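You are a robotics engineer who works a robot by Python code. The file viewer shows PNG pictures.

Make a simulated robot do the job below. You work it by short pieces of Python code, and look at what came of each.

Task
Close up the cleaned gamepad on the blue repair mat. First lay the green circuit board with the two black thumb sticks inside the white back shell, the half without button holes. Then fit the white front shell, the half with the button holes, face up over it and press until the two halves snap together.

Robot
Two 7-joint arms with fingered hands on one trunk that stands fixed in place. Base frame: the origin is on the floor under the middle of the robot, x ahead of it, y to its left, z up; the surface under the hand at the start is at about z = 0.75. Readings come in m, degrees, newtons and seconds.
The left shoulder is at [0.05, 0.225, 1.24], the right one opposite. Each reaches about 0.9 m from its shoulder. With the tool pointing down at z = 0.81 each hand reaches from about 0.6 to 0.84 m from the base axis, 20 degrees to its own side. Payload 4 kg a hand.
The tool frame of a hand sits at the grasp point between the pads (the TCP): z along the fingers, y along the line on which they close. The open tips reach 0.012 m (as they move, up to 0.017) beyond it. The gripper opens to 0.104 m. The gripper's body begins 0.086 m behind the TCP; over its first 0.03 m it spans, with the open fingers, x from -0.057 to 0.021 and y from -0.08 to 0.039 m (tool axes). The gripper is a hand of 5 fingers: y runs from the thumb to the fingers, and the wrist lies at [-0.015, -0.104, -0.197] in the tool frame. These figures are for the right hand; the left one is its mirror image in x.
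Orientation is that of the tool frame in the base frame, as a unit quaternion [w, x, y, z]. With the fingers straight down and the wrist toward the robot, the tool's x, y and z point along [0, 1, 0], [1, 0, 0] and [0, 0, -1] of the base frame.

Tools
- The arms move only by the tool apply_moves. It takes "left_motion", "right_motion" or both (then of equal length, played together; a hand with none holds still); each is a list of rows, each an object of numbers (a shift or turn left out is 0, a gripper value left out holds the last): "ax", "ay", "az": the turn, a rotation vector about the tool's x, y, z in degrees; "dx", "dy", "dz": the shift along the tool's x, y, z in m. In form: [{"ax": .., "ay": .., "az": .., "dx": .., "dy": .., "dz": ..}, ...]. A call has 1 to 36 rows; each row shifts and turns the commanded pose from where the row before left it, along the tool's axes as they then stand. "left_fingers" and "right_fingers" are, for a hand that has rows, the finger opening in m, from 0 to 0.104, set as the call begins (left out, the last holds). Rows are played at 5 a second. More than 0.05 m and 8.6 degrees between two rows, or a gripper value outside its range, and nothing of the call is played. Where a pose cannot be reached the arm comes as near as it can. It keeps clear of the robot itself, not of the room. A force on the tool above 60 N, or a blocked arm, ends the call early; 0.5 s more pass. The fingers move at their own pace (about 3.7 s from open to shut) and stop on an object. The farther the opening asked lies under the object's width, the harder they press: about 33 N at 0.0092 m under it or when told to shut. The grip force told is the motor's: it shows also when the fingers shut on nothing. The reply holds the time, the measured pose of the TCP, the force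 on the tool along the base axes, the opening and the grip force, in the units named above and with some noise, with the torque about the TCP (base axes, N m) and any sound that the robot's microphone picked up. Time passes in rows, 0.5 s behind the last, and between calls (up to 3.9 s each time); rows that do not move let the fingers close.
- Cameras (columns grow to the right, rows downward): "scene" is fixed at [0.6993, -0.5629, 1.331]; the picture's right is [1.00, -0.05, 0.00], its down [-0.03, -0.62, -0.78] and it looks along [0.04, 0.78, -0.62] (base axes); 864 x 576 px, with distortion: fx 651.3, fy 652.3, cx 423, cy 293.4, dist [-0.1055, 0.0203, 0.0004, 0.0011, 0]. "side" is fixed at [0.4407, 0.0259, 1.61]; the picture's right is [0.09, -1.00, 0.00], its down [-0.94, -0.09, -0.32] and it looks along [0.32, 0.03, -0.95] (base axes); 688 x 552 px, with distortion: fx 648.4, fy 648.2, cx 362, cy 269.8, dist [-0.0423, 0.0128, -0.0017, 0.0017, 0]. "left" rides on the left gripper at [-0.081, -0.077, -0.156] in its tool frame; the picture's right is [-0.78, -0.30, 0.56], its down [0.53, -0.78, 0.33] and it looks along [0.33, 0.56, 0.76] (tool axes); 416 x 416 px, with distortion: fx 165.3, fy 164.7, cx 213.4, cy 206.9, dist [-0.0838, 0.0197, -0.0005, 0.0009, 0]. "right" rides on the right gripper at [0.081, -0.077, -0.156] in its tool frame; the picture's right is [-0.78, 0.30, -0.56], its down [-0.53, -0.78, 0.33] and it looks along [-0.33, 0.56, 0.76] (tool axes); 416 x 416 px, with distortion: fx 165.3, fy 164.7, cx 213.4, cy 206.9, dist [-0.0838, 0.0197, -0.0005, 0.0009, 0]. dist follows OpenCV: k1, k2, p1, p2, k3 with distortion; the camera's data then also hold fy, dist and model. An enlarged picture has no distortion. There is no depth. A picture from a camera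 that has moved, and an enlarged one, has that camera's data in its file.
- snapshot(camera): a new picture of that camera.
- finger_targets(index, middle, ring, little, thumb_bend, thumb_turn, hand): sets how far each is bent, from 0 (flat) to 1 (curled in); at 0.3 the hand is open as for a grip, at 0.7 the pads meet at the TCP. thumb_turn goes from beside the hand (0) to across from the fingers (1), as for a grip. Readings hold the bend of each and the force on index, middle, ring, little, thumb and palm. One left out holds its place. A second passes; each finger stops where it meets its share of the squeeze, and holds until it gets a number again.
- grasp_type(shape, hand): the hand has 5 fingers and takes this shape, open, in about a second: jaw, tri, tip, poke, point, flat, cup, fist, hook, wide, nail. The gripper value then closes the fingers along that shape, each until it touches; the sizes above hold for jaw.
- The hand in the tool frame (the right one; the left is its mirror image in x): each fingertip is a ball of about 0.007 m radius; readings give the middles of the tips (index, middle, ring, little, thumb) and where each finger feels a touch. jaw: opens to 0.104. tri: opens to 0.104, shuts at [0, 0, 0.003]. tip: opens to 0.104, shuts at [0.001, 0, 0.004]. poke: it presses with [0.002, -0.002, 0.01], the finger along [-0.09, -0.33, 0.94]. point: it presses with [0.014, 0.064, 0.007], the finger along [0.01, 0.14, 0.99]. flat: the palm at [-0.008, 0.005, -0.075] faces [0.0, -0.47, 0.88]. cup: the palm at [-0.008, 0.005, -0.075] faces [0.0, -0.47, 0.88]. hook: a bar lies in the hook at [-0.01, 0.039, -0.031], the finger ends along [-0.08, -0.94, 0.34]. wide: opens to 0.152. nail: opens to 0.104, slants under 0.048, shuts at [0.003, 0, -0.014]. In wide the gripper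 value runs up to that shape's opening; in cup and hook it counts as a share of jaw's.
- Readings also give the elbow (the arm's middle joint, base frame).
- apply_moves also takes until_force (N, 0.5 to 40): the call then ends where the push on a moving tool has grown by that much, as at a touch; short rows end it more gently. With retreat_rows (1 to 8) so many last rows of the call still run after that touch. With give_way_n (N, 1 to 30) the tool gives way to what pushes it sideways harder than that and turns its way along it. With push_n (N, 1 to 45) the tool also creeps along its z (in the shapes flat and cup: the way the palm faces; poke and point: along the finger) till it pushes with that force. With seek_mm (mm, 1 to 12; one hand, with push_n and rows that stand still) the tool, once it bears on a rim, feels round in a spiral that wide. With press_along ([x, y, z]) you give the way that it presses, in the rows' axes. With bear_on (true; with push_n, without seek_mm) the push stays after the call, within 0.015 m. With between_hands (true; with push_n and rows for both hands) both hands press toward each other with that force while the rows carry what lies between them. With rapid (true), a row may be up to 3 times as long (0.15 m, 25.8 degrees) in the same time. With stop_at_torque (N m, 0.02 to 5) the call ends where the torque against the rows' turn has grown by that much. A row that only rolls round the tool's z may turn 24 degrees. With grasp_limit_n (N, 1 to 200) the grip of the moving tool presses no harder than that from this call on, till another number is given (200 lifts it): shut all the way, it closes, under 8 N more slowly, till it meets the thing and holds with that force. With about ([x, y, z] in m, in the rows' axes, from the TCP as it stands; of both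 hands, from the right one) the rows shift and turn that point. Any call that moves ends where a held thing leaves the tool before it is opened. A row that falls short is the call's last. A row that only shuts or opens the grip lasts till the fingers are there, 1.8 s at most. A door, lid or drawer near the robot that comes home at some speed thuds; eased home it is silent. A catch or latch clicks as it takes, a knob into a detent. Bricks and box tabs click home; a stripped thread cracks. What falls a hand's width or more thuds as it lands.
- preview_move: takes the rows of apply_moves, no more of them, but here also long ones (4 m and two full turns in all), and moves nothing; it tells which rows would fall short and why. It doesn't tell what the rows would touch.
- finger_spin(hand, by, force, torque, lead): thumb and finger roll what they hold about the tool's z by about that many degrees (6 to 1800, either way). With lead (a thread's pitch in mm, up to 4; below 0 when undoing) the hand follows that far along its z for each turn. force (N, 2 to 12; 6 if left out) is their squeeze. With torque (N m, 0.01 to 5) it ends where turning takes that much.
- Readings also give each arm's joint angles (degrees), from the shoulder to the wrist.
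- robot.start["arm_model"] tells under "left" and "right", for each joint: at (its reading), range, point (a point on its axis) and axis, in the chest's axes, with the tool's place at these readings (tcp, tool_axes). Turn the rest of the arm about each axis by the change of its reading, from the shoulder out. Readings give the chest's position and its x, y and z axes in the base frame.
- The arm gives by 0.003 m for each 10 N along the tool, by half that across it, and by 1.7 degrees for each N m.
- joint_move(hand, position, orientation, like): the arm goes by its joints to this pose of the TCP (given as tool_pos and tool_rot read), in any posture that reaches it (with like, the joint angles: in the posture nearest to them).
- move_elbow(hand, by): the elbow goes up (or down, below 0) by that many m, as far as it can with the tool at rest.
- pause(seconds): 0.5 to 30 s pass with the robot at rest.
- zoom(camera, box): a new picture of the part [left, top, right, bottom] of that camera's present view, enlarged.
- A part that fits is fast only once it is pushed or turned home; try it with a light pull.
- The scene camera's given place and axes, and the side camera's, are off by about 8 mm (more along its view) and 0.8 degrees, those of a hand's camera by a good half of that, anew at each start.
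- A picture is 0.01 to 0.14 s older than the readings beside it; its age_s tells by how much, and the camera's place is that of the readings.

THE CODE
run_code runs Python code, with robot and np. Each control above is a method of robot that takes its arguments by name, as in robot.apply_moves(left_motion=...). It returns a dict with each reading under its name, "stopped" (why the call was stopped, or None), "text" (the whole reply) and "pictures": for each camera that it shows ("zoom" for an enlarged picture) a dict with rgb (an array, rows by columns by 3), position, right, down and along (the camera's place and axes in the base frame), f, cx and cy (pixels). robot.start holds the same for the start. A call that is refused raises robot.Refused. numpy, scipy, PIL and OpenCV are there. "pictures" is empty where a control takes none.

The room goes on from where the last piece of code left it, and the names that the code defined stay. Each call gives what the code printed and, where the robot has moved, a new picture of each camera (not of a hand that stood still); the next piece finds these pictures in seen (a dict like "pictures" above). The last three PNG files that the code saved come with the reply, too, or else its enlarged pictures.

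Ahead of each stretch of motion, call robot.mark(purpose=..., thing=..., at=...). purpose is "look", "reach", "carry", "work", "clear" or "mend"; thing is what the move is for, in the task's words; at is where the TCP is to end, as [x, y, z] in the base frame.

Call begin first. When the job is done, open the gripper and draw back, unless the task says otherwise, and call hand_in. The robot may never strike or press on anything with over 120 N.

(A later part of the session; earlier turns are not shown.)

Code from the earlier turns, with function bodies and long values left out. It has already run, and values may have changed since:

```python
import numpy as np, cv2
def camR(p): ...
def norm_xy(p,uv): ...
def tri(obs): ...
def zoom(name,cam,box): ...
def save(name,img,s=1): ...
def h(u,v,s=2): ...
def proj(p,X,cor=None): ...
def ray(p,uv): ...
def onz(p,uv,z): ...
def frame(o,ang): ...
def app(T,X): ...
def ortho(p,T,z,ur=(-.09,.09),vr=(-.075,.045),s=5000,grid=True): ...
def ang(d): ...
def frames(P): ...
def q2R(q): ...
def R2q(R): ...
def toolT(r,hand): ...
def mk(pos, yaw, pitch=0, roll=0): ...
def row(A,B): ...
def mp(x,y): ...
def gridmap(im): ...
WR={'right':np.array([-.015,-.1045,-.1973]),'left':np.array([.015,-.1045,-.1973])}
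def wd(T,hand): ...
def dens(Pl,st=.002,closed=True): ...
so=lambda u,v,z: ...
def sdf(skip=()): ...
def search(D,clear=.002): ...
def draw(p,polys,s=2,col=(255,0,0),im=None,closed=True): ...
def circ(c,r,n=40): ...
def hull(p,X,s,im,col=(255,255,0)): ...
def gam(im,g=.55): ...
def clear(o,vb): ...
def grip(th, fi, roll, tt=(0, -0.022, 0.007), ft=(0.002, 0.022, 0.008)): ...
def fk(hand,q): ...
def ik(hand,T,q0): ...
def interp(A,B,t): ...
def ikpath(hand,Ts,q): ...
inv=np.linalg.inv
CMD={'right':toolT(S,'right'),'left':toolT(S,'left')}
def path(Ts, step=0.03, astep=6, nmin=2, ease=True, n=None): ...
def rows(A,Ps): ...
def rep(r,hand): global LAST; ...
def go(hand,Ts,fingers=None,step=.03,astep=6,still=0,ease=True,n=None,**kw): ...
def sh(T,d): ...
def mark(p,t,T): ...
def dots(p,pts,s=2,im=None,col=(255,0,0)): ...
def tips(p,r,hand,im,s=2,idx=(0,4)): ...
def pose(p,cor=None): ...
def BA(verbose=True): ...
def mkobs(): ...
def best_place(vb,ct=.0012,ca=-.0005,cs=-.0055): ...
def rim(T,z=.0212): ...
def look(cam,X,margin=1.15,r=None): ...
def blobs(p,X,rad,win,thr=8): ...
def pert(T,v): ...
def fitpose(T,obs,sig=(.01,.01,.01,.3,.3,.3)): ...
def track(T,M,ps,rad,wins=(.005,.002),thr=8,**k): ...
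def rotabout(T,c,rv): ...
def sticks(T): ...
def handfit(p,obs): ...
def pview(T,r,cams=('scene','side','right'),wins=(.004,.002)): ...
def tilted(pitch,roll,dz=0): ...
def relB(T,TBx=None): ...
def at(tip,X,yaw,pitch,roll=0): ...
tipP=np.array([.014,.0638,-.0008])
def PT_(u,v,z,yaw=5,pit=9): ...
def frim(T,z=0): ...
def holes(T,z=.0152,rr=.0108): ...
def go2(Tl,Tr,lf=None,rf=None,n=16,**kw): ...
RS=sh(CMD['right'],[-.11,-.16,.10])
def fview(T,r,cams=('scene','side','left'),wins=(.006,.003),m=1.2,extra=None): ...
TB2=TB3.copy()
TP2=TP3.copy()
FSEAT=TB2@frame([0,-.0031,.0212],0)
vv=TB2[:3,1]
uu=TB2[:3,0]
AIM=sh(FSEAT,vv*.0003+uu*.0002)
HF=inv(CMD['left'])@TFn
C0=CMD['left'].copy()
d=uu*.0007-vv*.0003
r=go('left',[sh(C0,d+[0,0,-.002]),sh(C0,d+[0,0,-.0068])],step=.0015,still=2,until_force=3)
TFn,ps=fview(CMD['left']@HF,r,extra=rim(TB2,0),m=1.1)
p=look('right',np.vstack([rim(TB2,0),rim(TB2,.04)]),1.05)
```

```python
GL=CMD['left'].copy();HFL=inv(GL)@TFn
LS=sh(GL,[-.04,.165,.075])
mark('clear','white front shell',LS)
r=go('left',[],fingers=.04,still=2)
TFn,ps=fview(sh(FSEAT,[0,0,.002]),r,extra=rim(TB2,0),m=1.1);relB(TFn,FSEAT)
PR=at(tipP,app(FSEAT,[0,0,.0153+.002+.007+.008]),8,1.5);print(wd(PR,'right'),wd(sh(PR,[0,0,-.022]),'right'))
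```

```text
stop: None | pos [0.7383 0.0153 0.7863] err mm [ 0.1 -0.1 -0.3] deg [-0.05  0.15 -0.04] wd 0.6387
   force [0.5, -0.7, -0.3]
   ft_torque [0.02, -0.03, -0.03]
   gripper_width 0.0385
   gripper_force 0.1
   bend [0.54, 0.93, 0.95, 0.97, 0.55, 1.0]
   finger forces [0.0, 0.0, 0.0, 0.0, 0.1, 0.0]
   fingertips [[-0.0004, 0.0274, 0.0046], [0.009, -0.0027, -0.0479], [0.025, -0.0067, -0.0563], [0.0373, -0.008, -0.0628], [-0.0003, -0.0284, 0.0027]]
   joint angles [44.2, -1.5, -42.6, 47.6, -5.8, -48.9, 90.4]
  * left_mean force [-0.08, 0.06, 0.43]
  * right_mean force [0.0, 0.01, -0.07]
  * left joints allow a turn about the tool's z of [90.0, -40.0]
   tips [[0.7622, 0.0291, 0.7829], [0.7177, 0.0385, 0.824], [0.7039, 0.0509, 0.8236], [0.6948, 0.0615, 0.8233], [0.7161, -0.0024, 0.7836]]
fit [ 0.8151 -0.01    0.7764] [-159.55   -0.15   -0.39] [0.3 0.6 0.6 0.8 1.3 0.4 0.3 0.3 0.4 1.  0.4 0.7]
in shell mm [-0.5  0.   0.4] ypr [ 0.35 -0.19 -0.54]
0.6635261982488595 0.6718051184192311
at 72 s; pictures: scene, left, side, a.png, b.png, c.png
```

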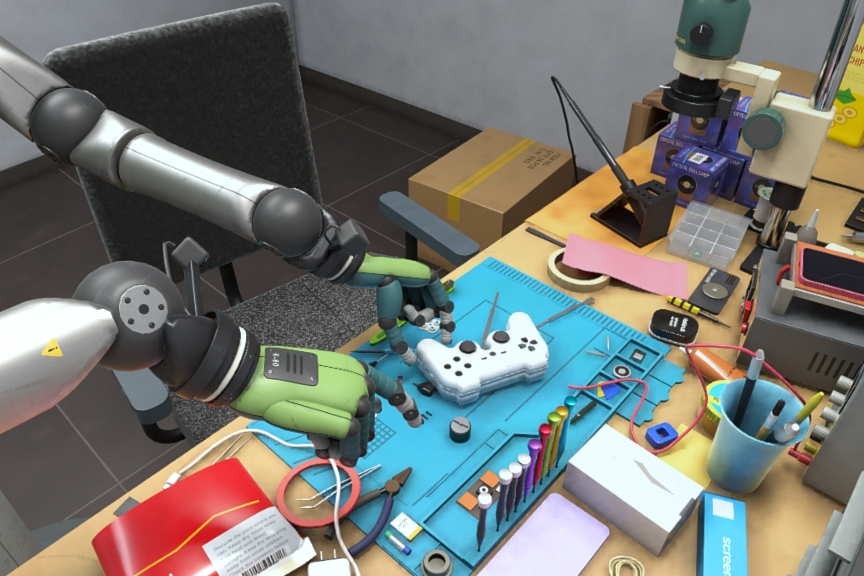

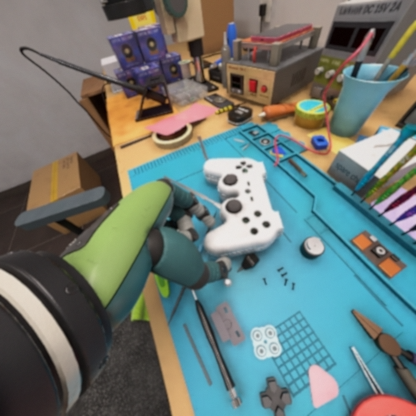

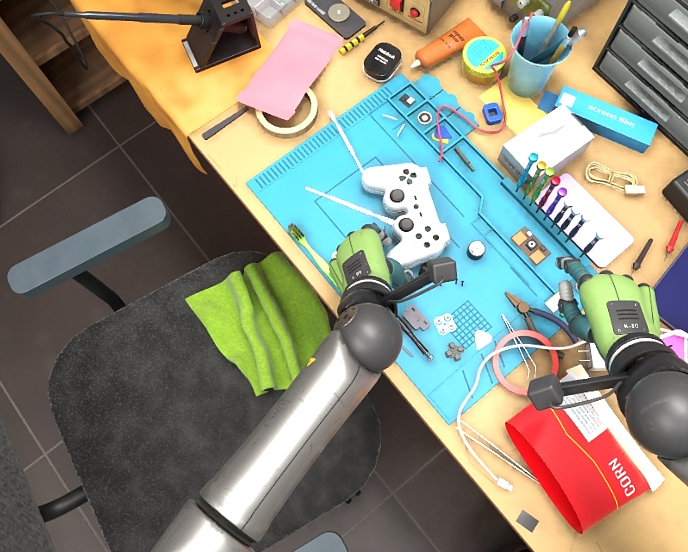

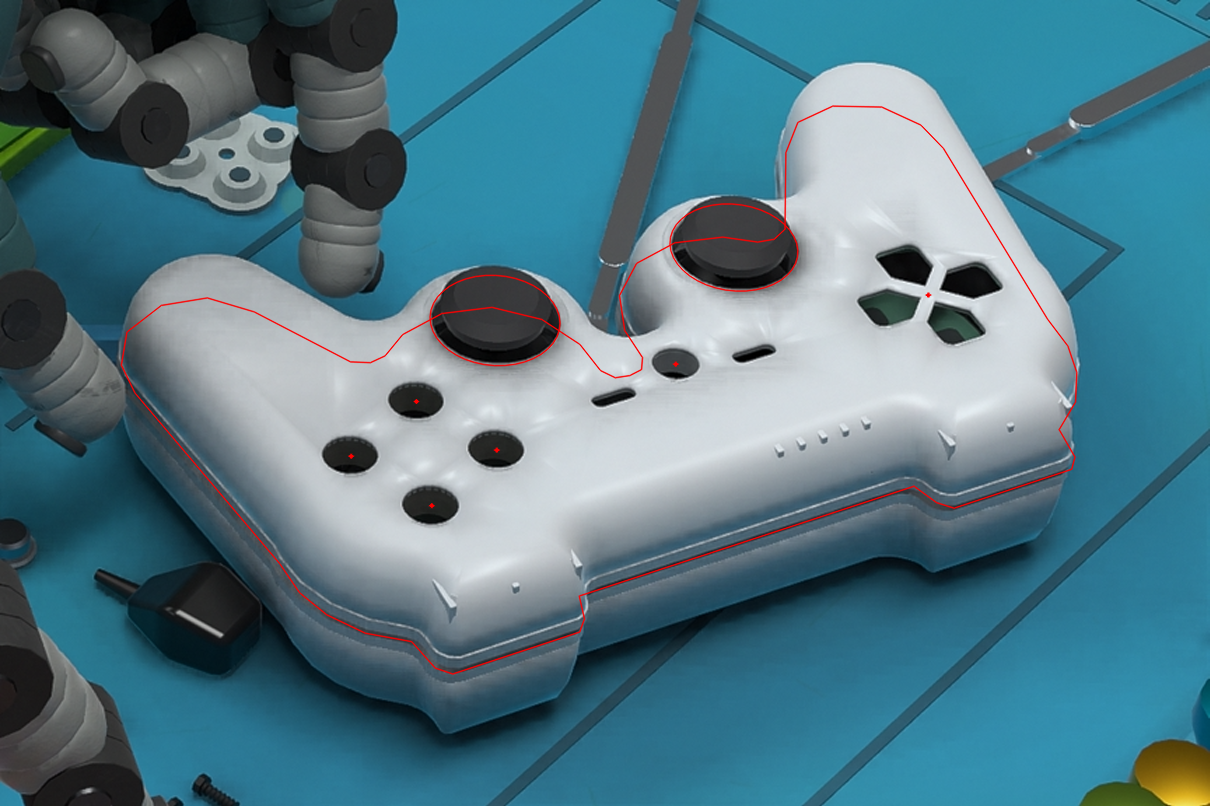

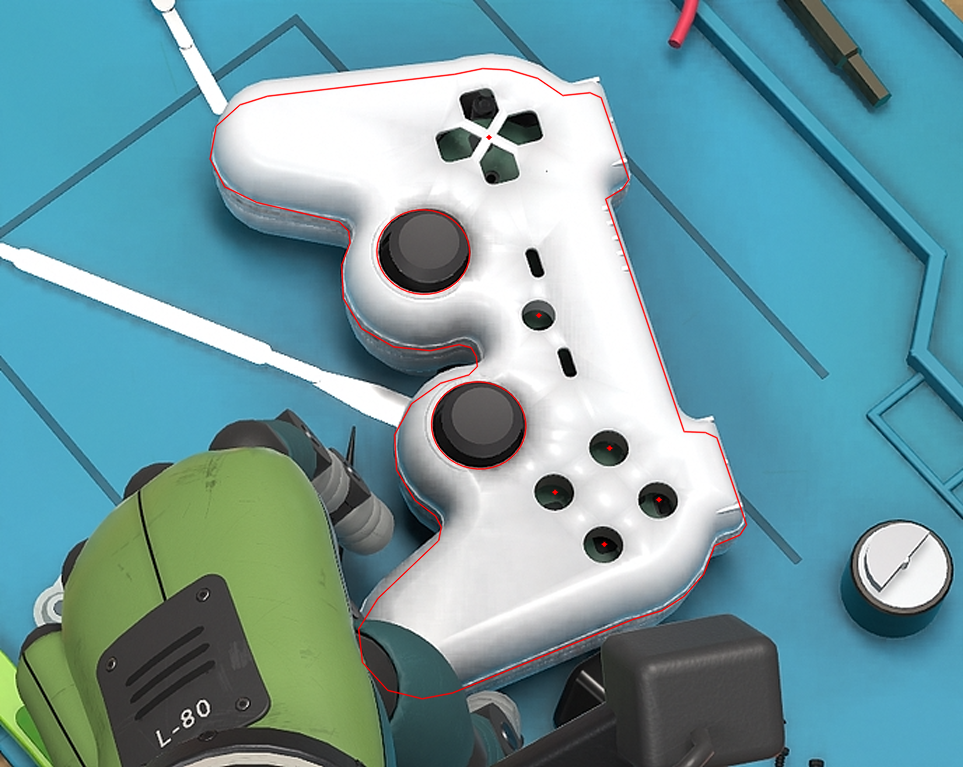

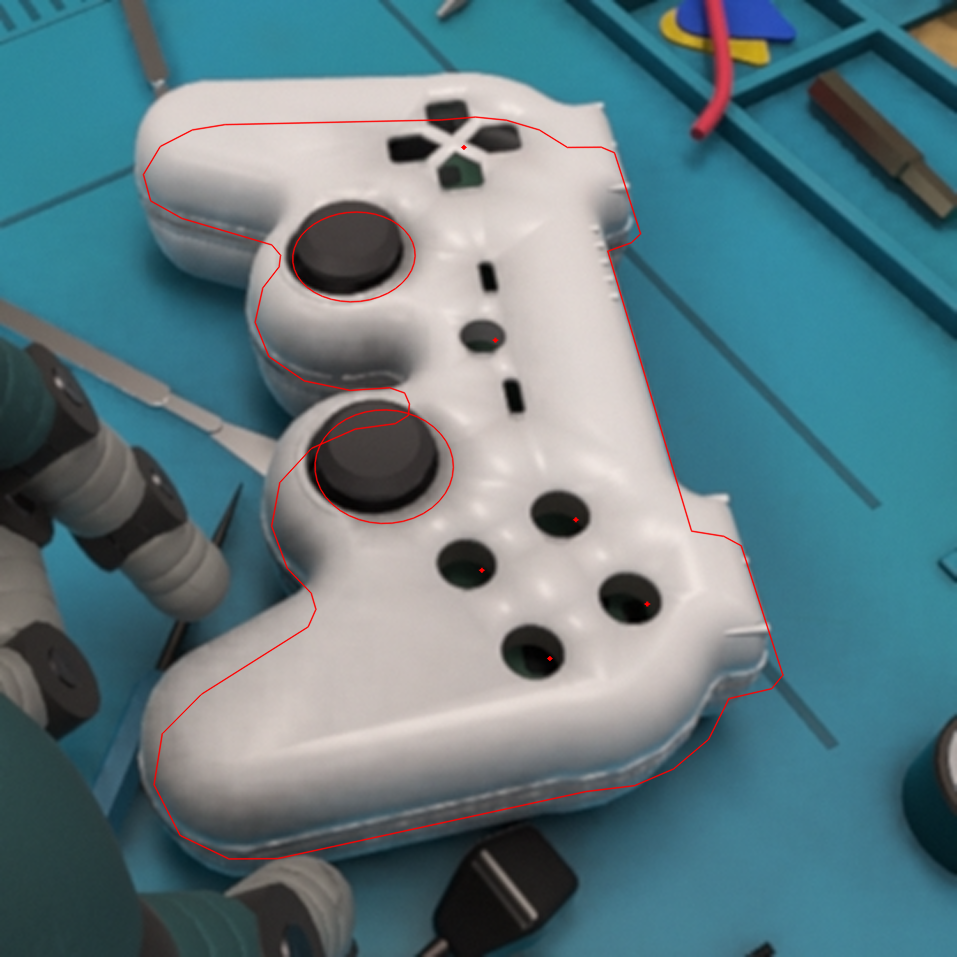

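```python
PR=at(tipP,app(FSEAT,[0,0,.0153+.007+.008]),8,3)
mark('reach','white front shell',PR)
r=go2([sh(GL,[-.004,.004,.045]),LS],[sh(interp(CMD['right'],PR,.92),[0,0,.03]),PR],n=17)
X=np.vstack([rim(TB2,0),rim(TB2,.04)])
def views(r,cams=('scene','left','right'),m=1.05):
    ps=[look(c,X,m,r) for c in cams]
    for n,p in zip('abc',ps): save(n,draw(p,[],2.5 if p['cam'] in('left','right') else 1.5))
    return ps
V0=views(r);print(app(inv(FSEAT)@toolT(r,'right'),r['right_fingertips']))
```

```text
stop: None | pos [ 0.7531 -0.0347  0.8018] err mm [-0.4 -1.9 -0.4] deg [-0.29 -0.03  0.11] wd 0.6609
   force [-0.5, -1.4, -0.9]
   ft_torque [0.03, 0.0, 0.03]
   gripper_width 0.0001
   gripper_force 0.0
   bend [0.29, 1.0, 1.0, 1.0, 0.98, 0.87]
   finger forces [0.0, 0.0, 0.0, 0.1, 0.2, 0.0]
   fingertips [[0.0138, 0.0637, 0.0002], [-0.0099, -0.0068, -0.0569], [-0.025, -0.0101, -0.0638], [-0.0364, -0.0104, -0.067], [0.0178, 0.0306, -0.027]]
   joint angles [62.8, 2.0, -74.1, 34.2, 39.0, -40.7, 36.9]
  * left joints allow a turn about the tool's z of [50.0, -110.0]
  * right joints allow a turn about the tool's z of [30.0, -20.0]
   tips [[0.8141, -0.0121, 0.8048], [0.7448, -0.0456, 0.8583], [0.7433, -0.061, 0.8651], [0.7444, -0.0724, 0.8684], [0.7794, -0.0128, 0.8303]]
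stop: None | pos [0.6982 0.1801 0.8615] err mm [ 0.  -0.3 -0.1] deg [-0.05  0.15 -0.04] wd 0.5430
   force [0.5, -0.5, -0.5]
   ft_torque [0.0, -0.01, 0.01]
   gripper_width 0.0386
   gripper_force 0.0
   bend [0.54, 0.93, 0.95, 0.96, 0.55, 1.0]
   finger forces [0.1, 0.0, 0.0, 0.1, 0.0, 0.1]
   fingertips [[-0.0004, 0.0274, 0.0046], [0.0087, -0.0038, -0.0471], [0.025, -0.0067, -0.0563], [0.0376, -0.0078, -0.0623], [-0.0003, -0.0284, 0.0027]]
   joint angles [35.5, 22.6, -34.8, 81.0, 11.2, -60.9, 77.3]
  * left joints allow a turn about the tool's z of [50.0, -110.0]
  * right joints allow a turn about the tool's z of [30.0, -20.0]
   tips [[0.7221, 0.1939, 0.8581], [0.677, 0.2022, 0.8986], [0.6638, 0.2157, 0.8988], [0.6549, 0.2264, 0.898], [0.676, 0.1624, 0.8588]]
[[ 0.0011  0.0017  0.0288]
 [ 0.0777  0.0095  0.0823]
 [ 0.0844  0.0235  0.0891]
 [ 0.0872  0.0346  0.0923]
 [ 0.0339 -0.0094  0.0543]]
at 76 s; pictures: scene, right, left, side, a.png, b.png, c.png
```

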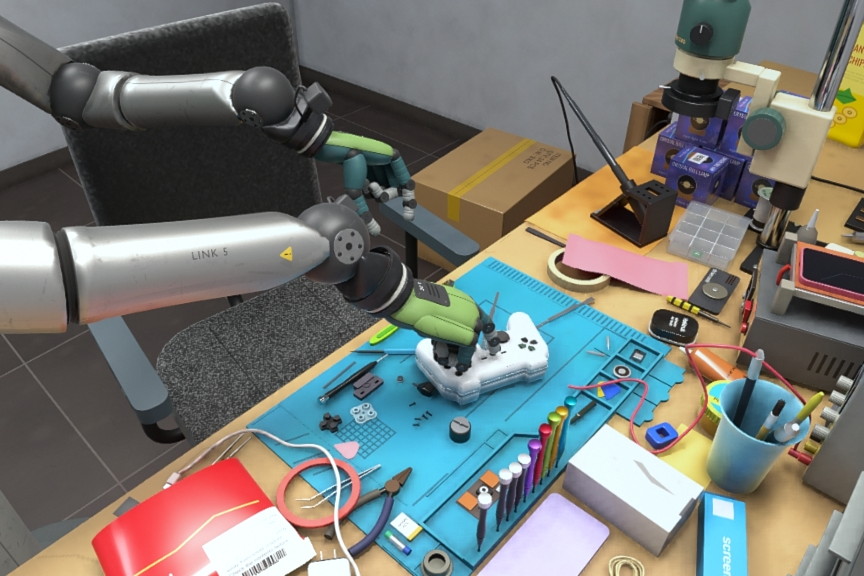

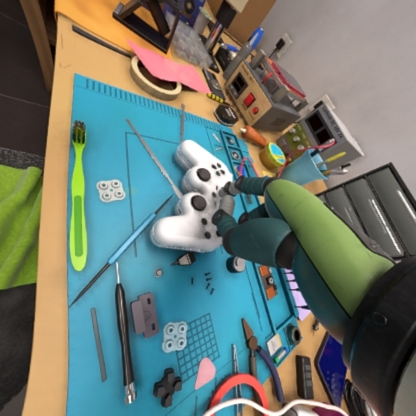

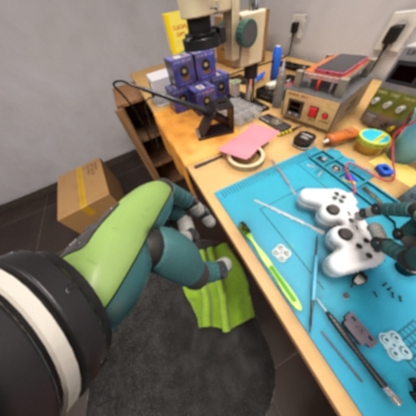

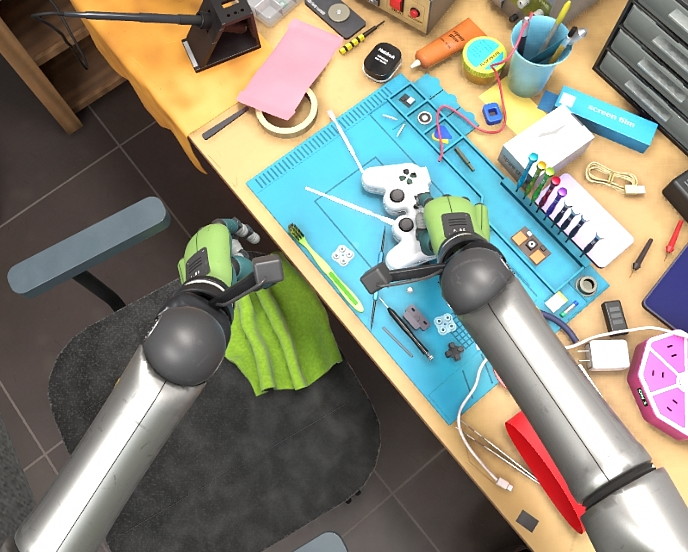

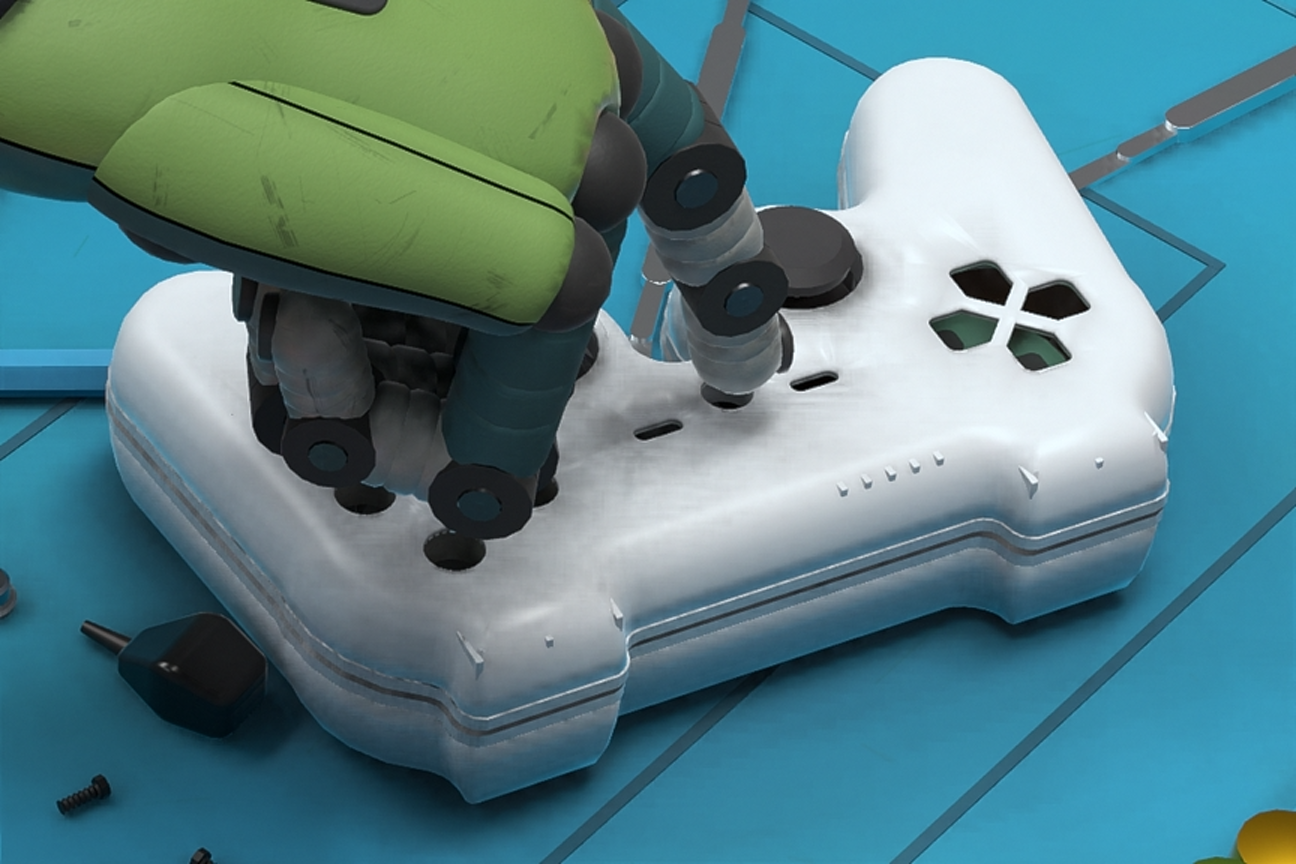

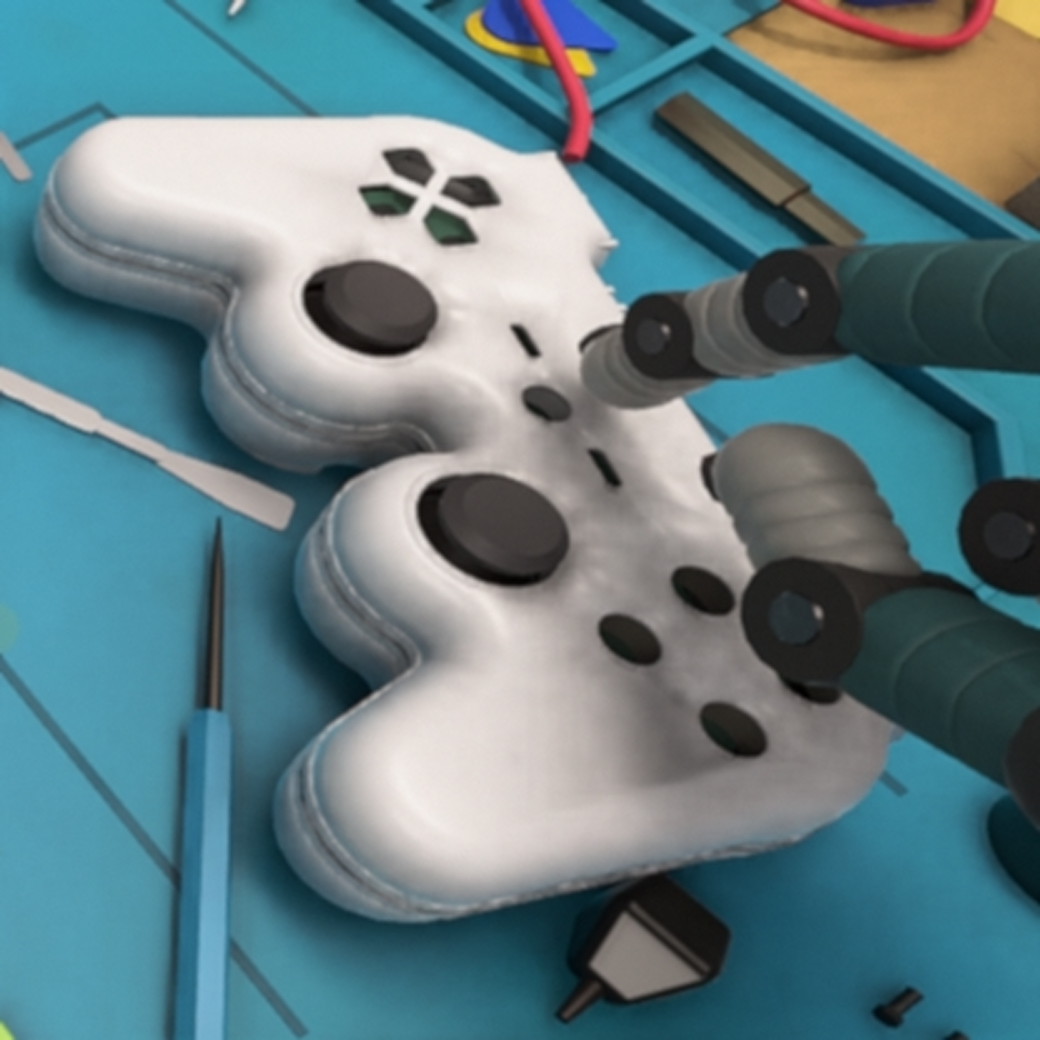

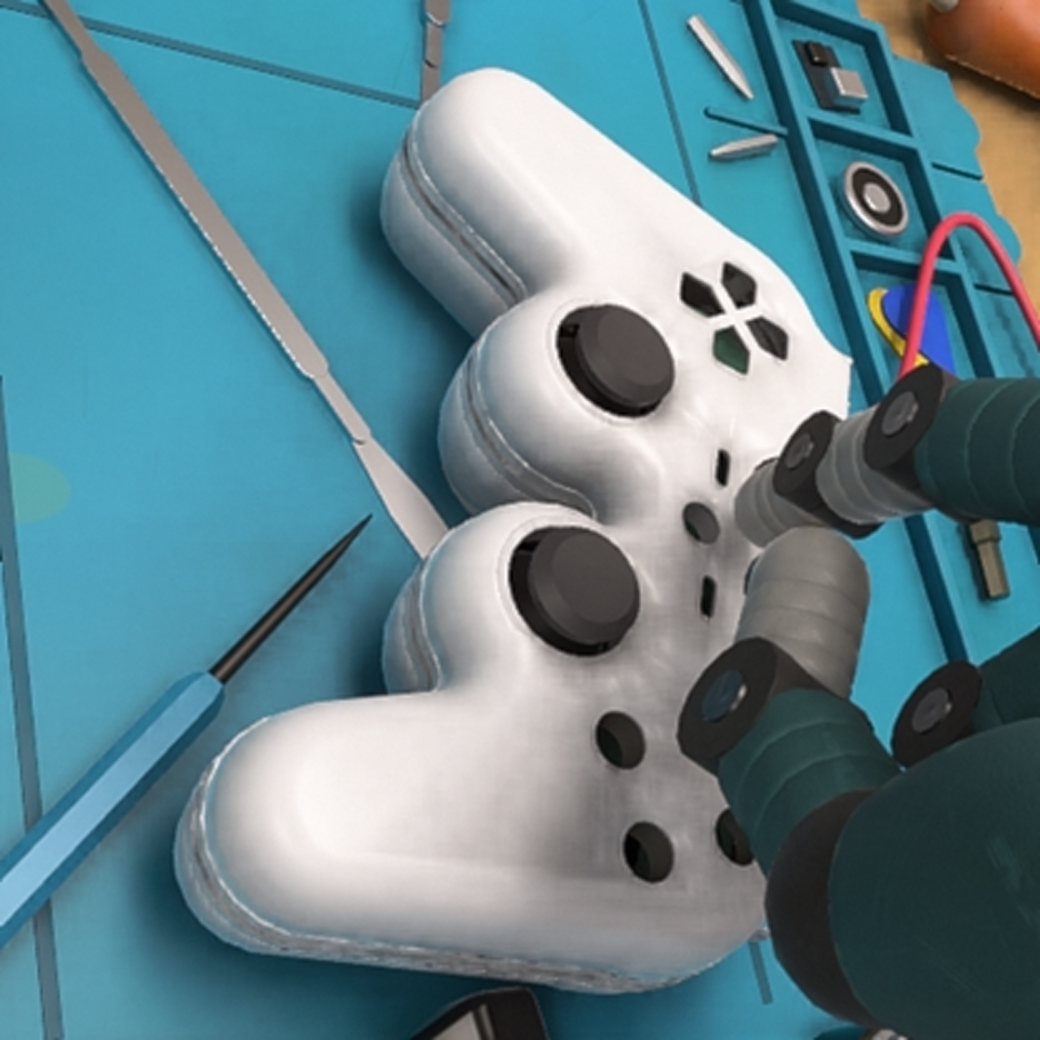

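```python
E=sh(CMD['right'],[0,0,-.022]-vv*.001);mark('work','white front shell',sh(CMD['right'],[0,0,-.012]))
r=go('right',[sh(CMD['right'],[0,0,-.006]-vv*.001),E],step=.002,ease=False,still=2,until_force=22)
print([x for x in r['text'].split('\n') if not x.startswith(('left_','right_','chest'))])
V1=views(r);print(app(inv(FSEAT)@toolT(r,'right'),r['right_fingertips']))
```

```text
stop: None | pos [ 0.7565 -0.0308  0.7886] err mm [3.4 1.1 8.4] deg [ 0.57 -2.    0.21] wd 0.6651
   force [-8.8, -1.8, 15.4]
   ft_torque [0.39, -1.0, -0.02]
   gripper_width 0.0959
   gripper_force 0.0
   bend [0.29, 1.0, 1.0, 1.0, 0.98, 0.87]
   finger forces [15.9, 0.1, 0.1, 0.0, 0.1, 0.2]
   fingertips [[0.0128, 0.0624, 0.0003], [-0.0099, -0.0068, -0.0569], [-0.025, -0.0101, -0.0638], [-0.0364, -0.0104, -0.067], [0.0178, 0.0306, -0.027]]
   joint angles [61.7, 0.4, -74.1, 30.8, 37.2, -36.2, 37.7]
  * left_mean force [0.25, -0.22, -0.12]
  * right_mean force [-7.76, -3.13, 15.72]
  * right_touch [[0.0154, 0.0662, 0.005], None, None, None, None]
  * right joints allow a turn about the tool's z of [20.0, -10.0]
  * heard snap
   tips [[0.8162, -0.0093, 0.7939], [0.7463, -0.0426, 0.8446], [0.7446, -0.0581, 0.8511], [0.7456, -0.0695, 0.8542], [0.7818, -0.0093, 0.8183]]
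['time_s: 79.4', "right joints allow a turn about the tool's z of: [20.0, -10.0]", 'heard: snap']
[[-0.0018 -0.0002  0.0178]
 [ 0.0752  0.0072  0.0687]
 [ 0.0822  0.0212  0.0751]
 [ 0.0851  0.0322  0.0782]
 [ 0.0305 -0.0119  0.0423]]
at 79 s; pictures: scene, right, side, a.png, b.png, c.png
```

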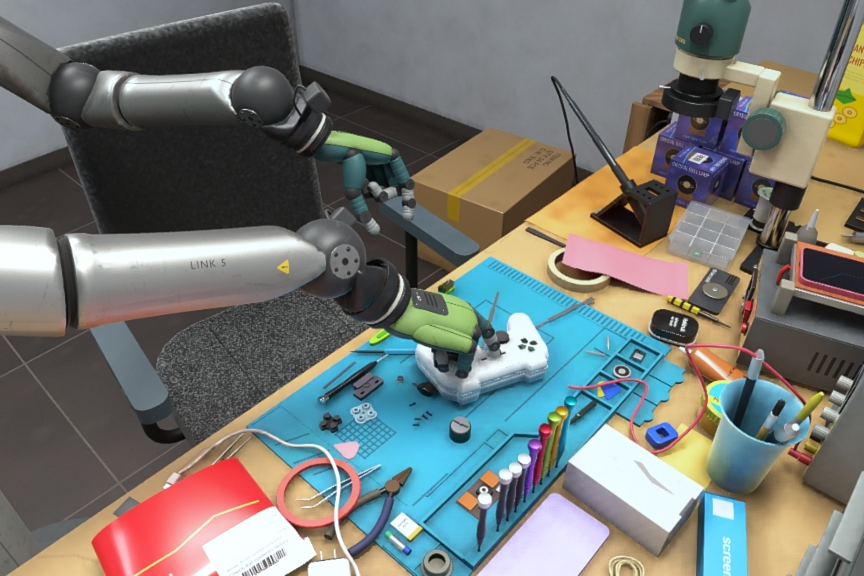

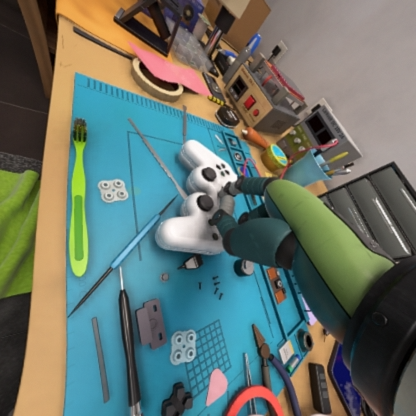

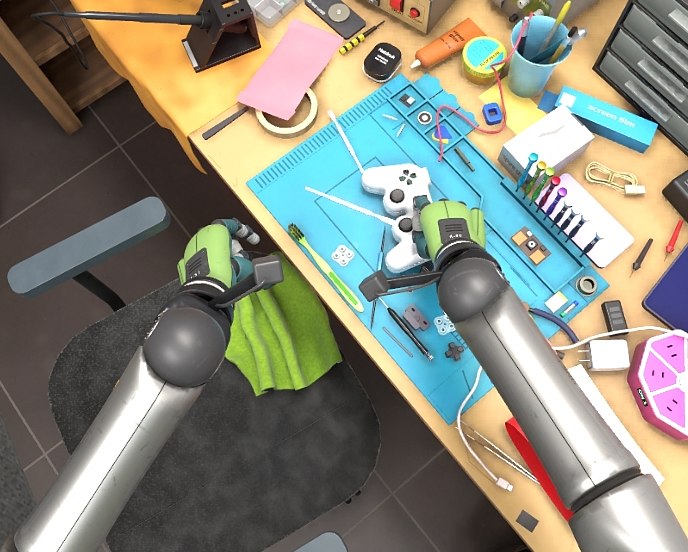

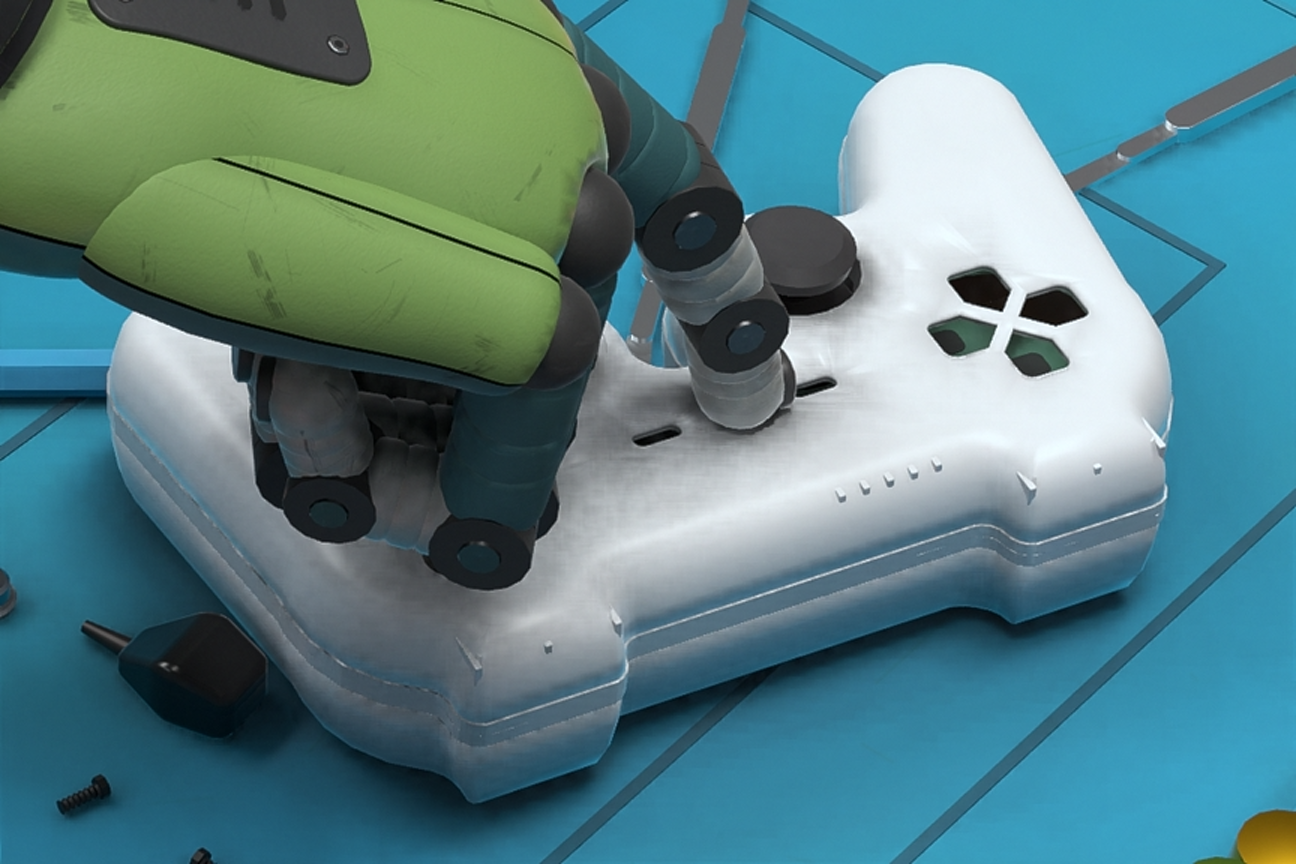

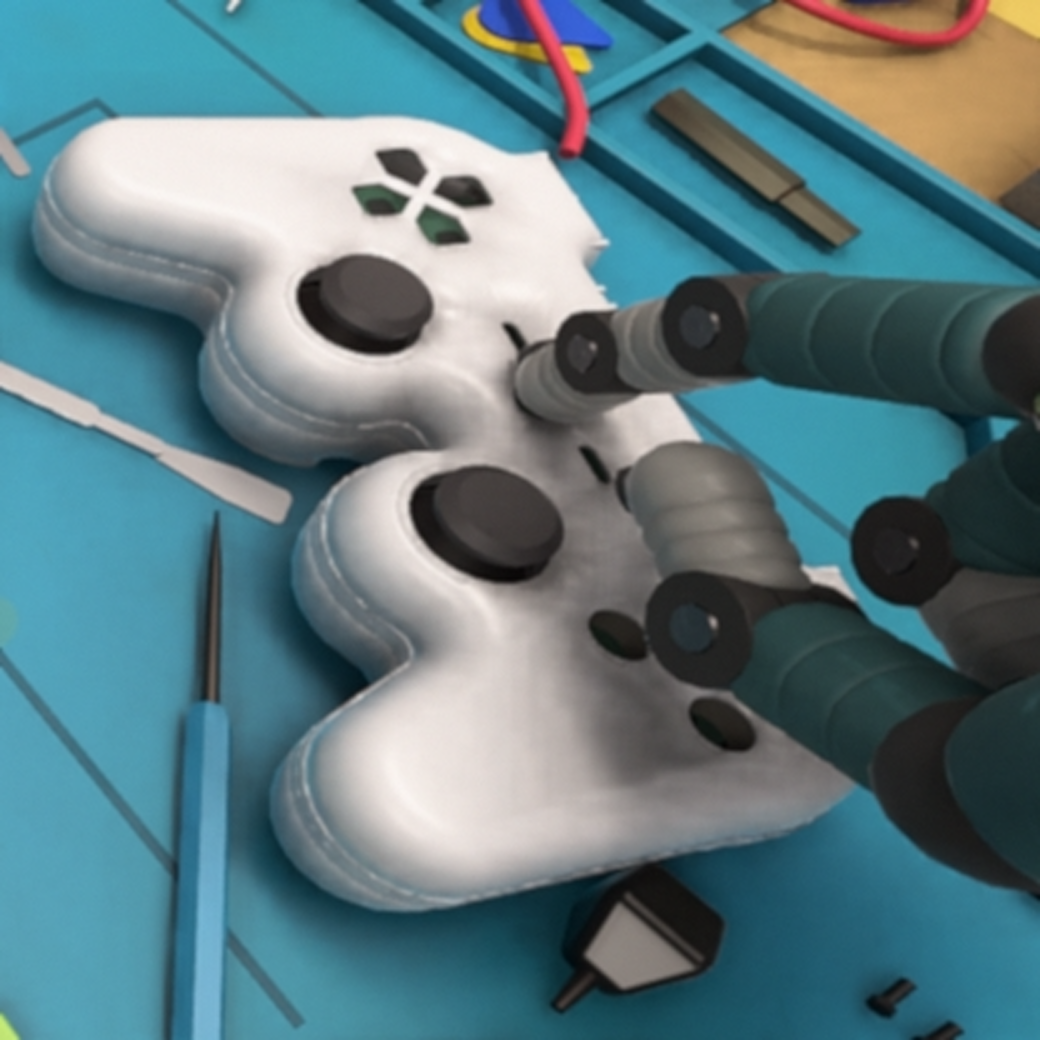

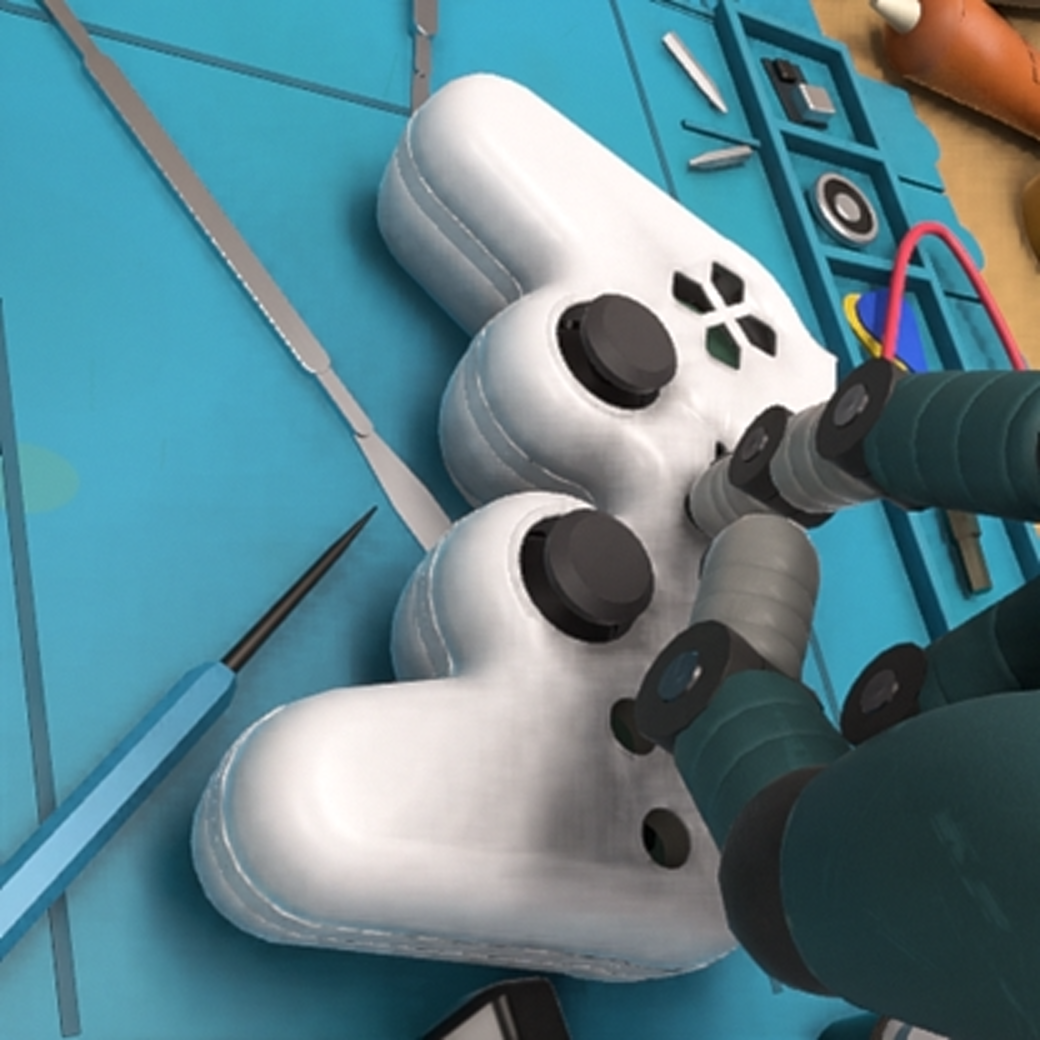

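```python
FS2=sh(FSEAT,[0,0,-.0007])
GC=grip(app(FS2,[.0835,-.0412,.0088]),app(FS2,[.0405,-.052,.0088]),-28,(0,-.022,.0033),(0,.022,.0033))
print(GC[:3,3],GL[:3,3])
mark('clear','white front shell',RS)
Pr=path([CMD['right'],sh(CMD['right'],[0,0,.085]),RS],n=15)
Pl=path([CMD['left'],sh(GC,[-.004,.006,.06]),sh(GC,[0,0,.022])],n=15)
rr=rows(CMD['right'],Pr)+[dict(dx=0)]*5;rl=[dict(dx=0)]*5+rows(CMD['left'],Pl)
def pts(T,hd): s=1 if hd=='right' else -1;return app(T,[[0,0,0],[s*.081,-.077,-.156],WR[hd],[0,0,-.1],[0,.06,0]])
print(min(np.linalg.norm(pts(a,'right')[:,None]-pts(b,'left')[None],axis=2).min() for a,b in zip(Pr+[Pr[-1]]*5,[CMD['left']]*5+Pl)))
r=robot.apply_moves(right_motion=rr,left_motion=rl);CMD['right']=Pr[-1];CMD['left']=Pl[-1];rep(r,'right');rep(r,'left')
TFn,ps=fview(FS2,r,extra=rim(TB2,0),m=1.1);relB(TFn,FSEAT)
V2=views(r)
```

```text
[0.7395 0.0136 0.7869] [0.7382 0.0154 0.7866]
0.11763390048852661
stop: None | pos [ 0.6547 -0.1996  0.8727] err mm [ 1.2 -0.4  1.3] deg [-0.49  0.29  0.08] wd 0.5095
   force [0.0, 0.5, -1.1]
   ft_torque [0.03, 0.04, 0.01]
   gripper_width 0.0
   gripper_force 0.2
   bend [0.29, 1.0, 1.0, 1.0, 0.98, 0.87]
   finger forces [0.0, 0.1, 0.1, 0.1, 0.0, 0.0]
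   fingertips [[0.0138, 0.0619, -0.0003], [-0.0099, -0.0068, -0.0569], [-0.025, -0.0101, -0.0638], [-0.0364, -0.0104, -0.067], [0.0178, 0.0306, -0.027]]
   joint angles [55.8, 42.0, -71.6, 90.1, 29.2, -52.6, 54.0]
  * left joints allow a turn about the tool's z of [50.0, -40.0]
  * right joints allow a turn about the tool's z of [150.0, -130.0]
   tips [[0.7144, -0.1804, 0.8822], [0.6403, -0.2104, 0.928], [0.6374, -0.2257, 0.9345], [0.6376, -0.2371, 0.9377], [0.6792, -0.1793, 0.9039]]
stop: None | pos [0.7388 0.0128 0.8089] err mm [-0.7 -0.8  0. ] deg [-0.13 -0.22  0.11] wd 0.6307
   force [0.2, 0.2, 0.2]
   ft_torque [0.0, 0.01, -0.03]
   gripper_width 0.0386
   gripper_force 0.1
   bend [0.54, 0.93, 0.95, 0.96, 0.55, 1.0]
   finger forces [0.0, 0.0, 0.0, 0.1, 0.0, 0.0]
   fingertips [[-0.0004, 0.0274, 0.0046], [0.0087, -0.0038, -0.0471], [0.025, -0.0067, -0.0563], [0.0376, -0.0078, -0.0623], [-0.0003, -0.0284, 0.0027]]
   joint angles [44.8, -0.8, -41.4, 51.2, -2.8, -52.5, 86.3]
  * left joints allow a turn about the tool's z of [50.0, -40.0]
  * right joints allow a turn about the tool's z of [150.0, -130.0]
   tips [[0.7629, 0.0262, 0.8051], [0.7187, 0.0354, 0.8463], [0.7058, 0.0492, 0.8467], [0.697, 0.0601, 0.846], [0.7162, -0.0045, 0.8066]]
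fit [ 0.815  -0.0101  0.7753] [-159.49   -0.21   -0.39] [0.2 0.9 0.8 0.9 1.3 0.8 0.5 0.2 1.2 0.7 0.2 0.8]
in shell mm [-0.4  0.  -0.7] ypr [ 0.42 -0.25 -0.54]
at 84 s; pictures: scene, right, left, side, a.png, b.png, c.png
```

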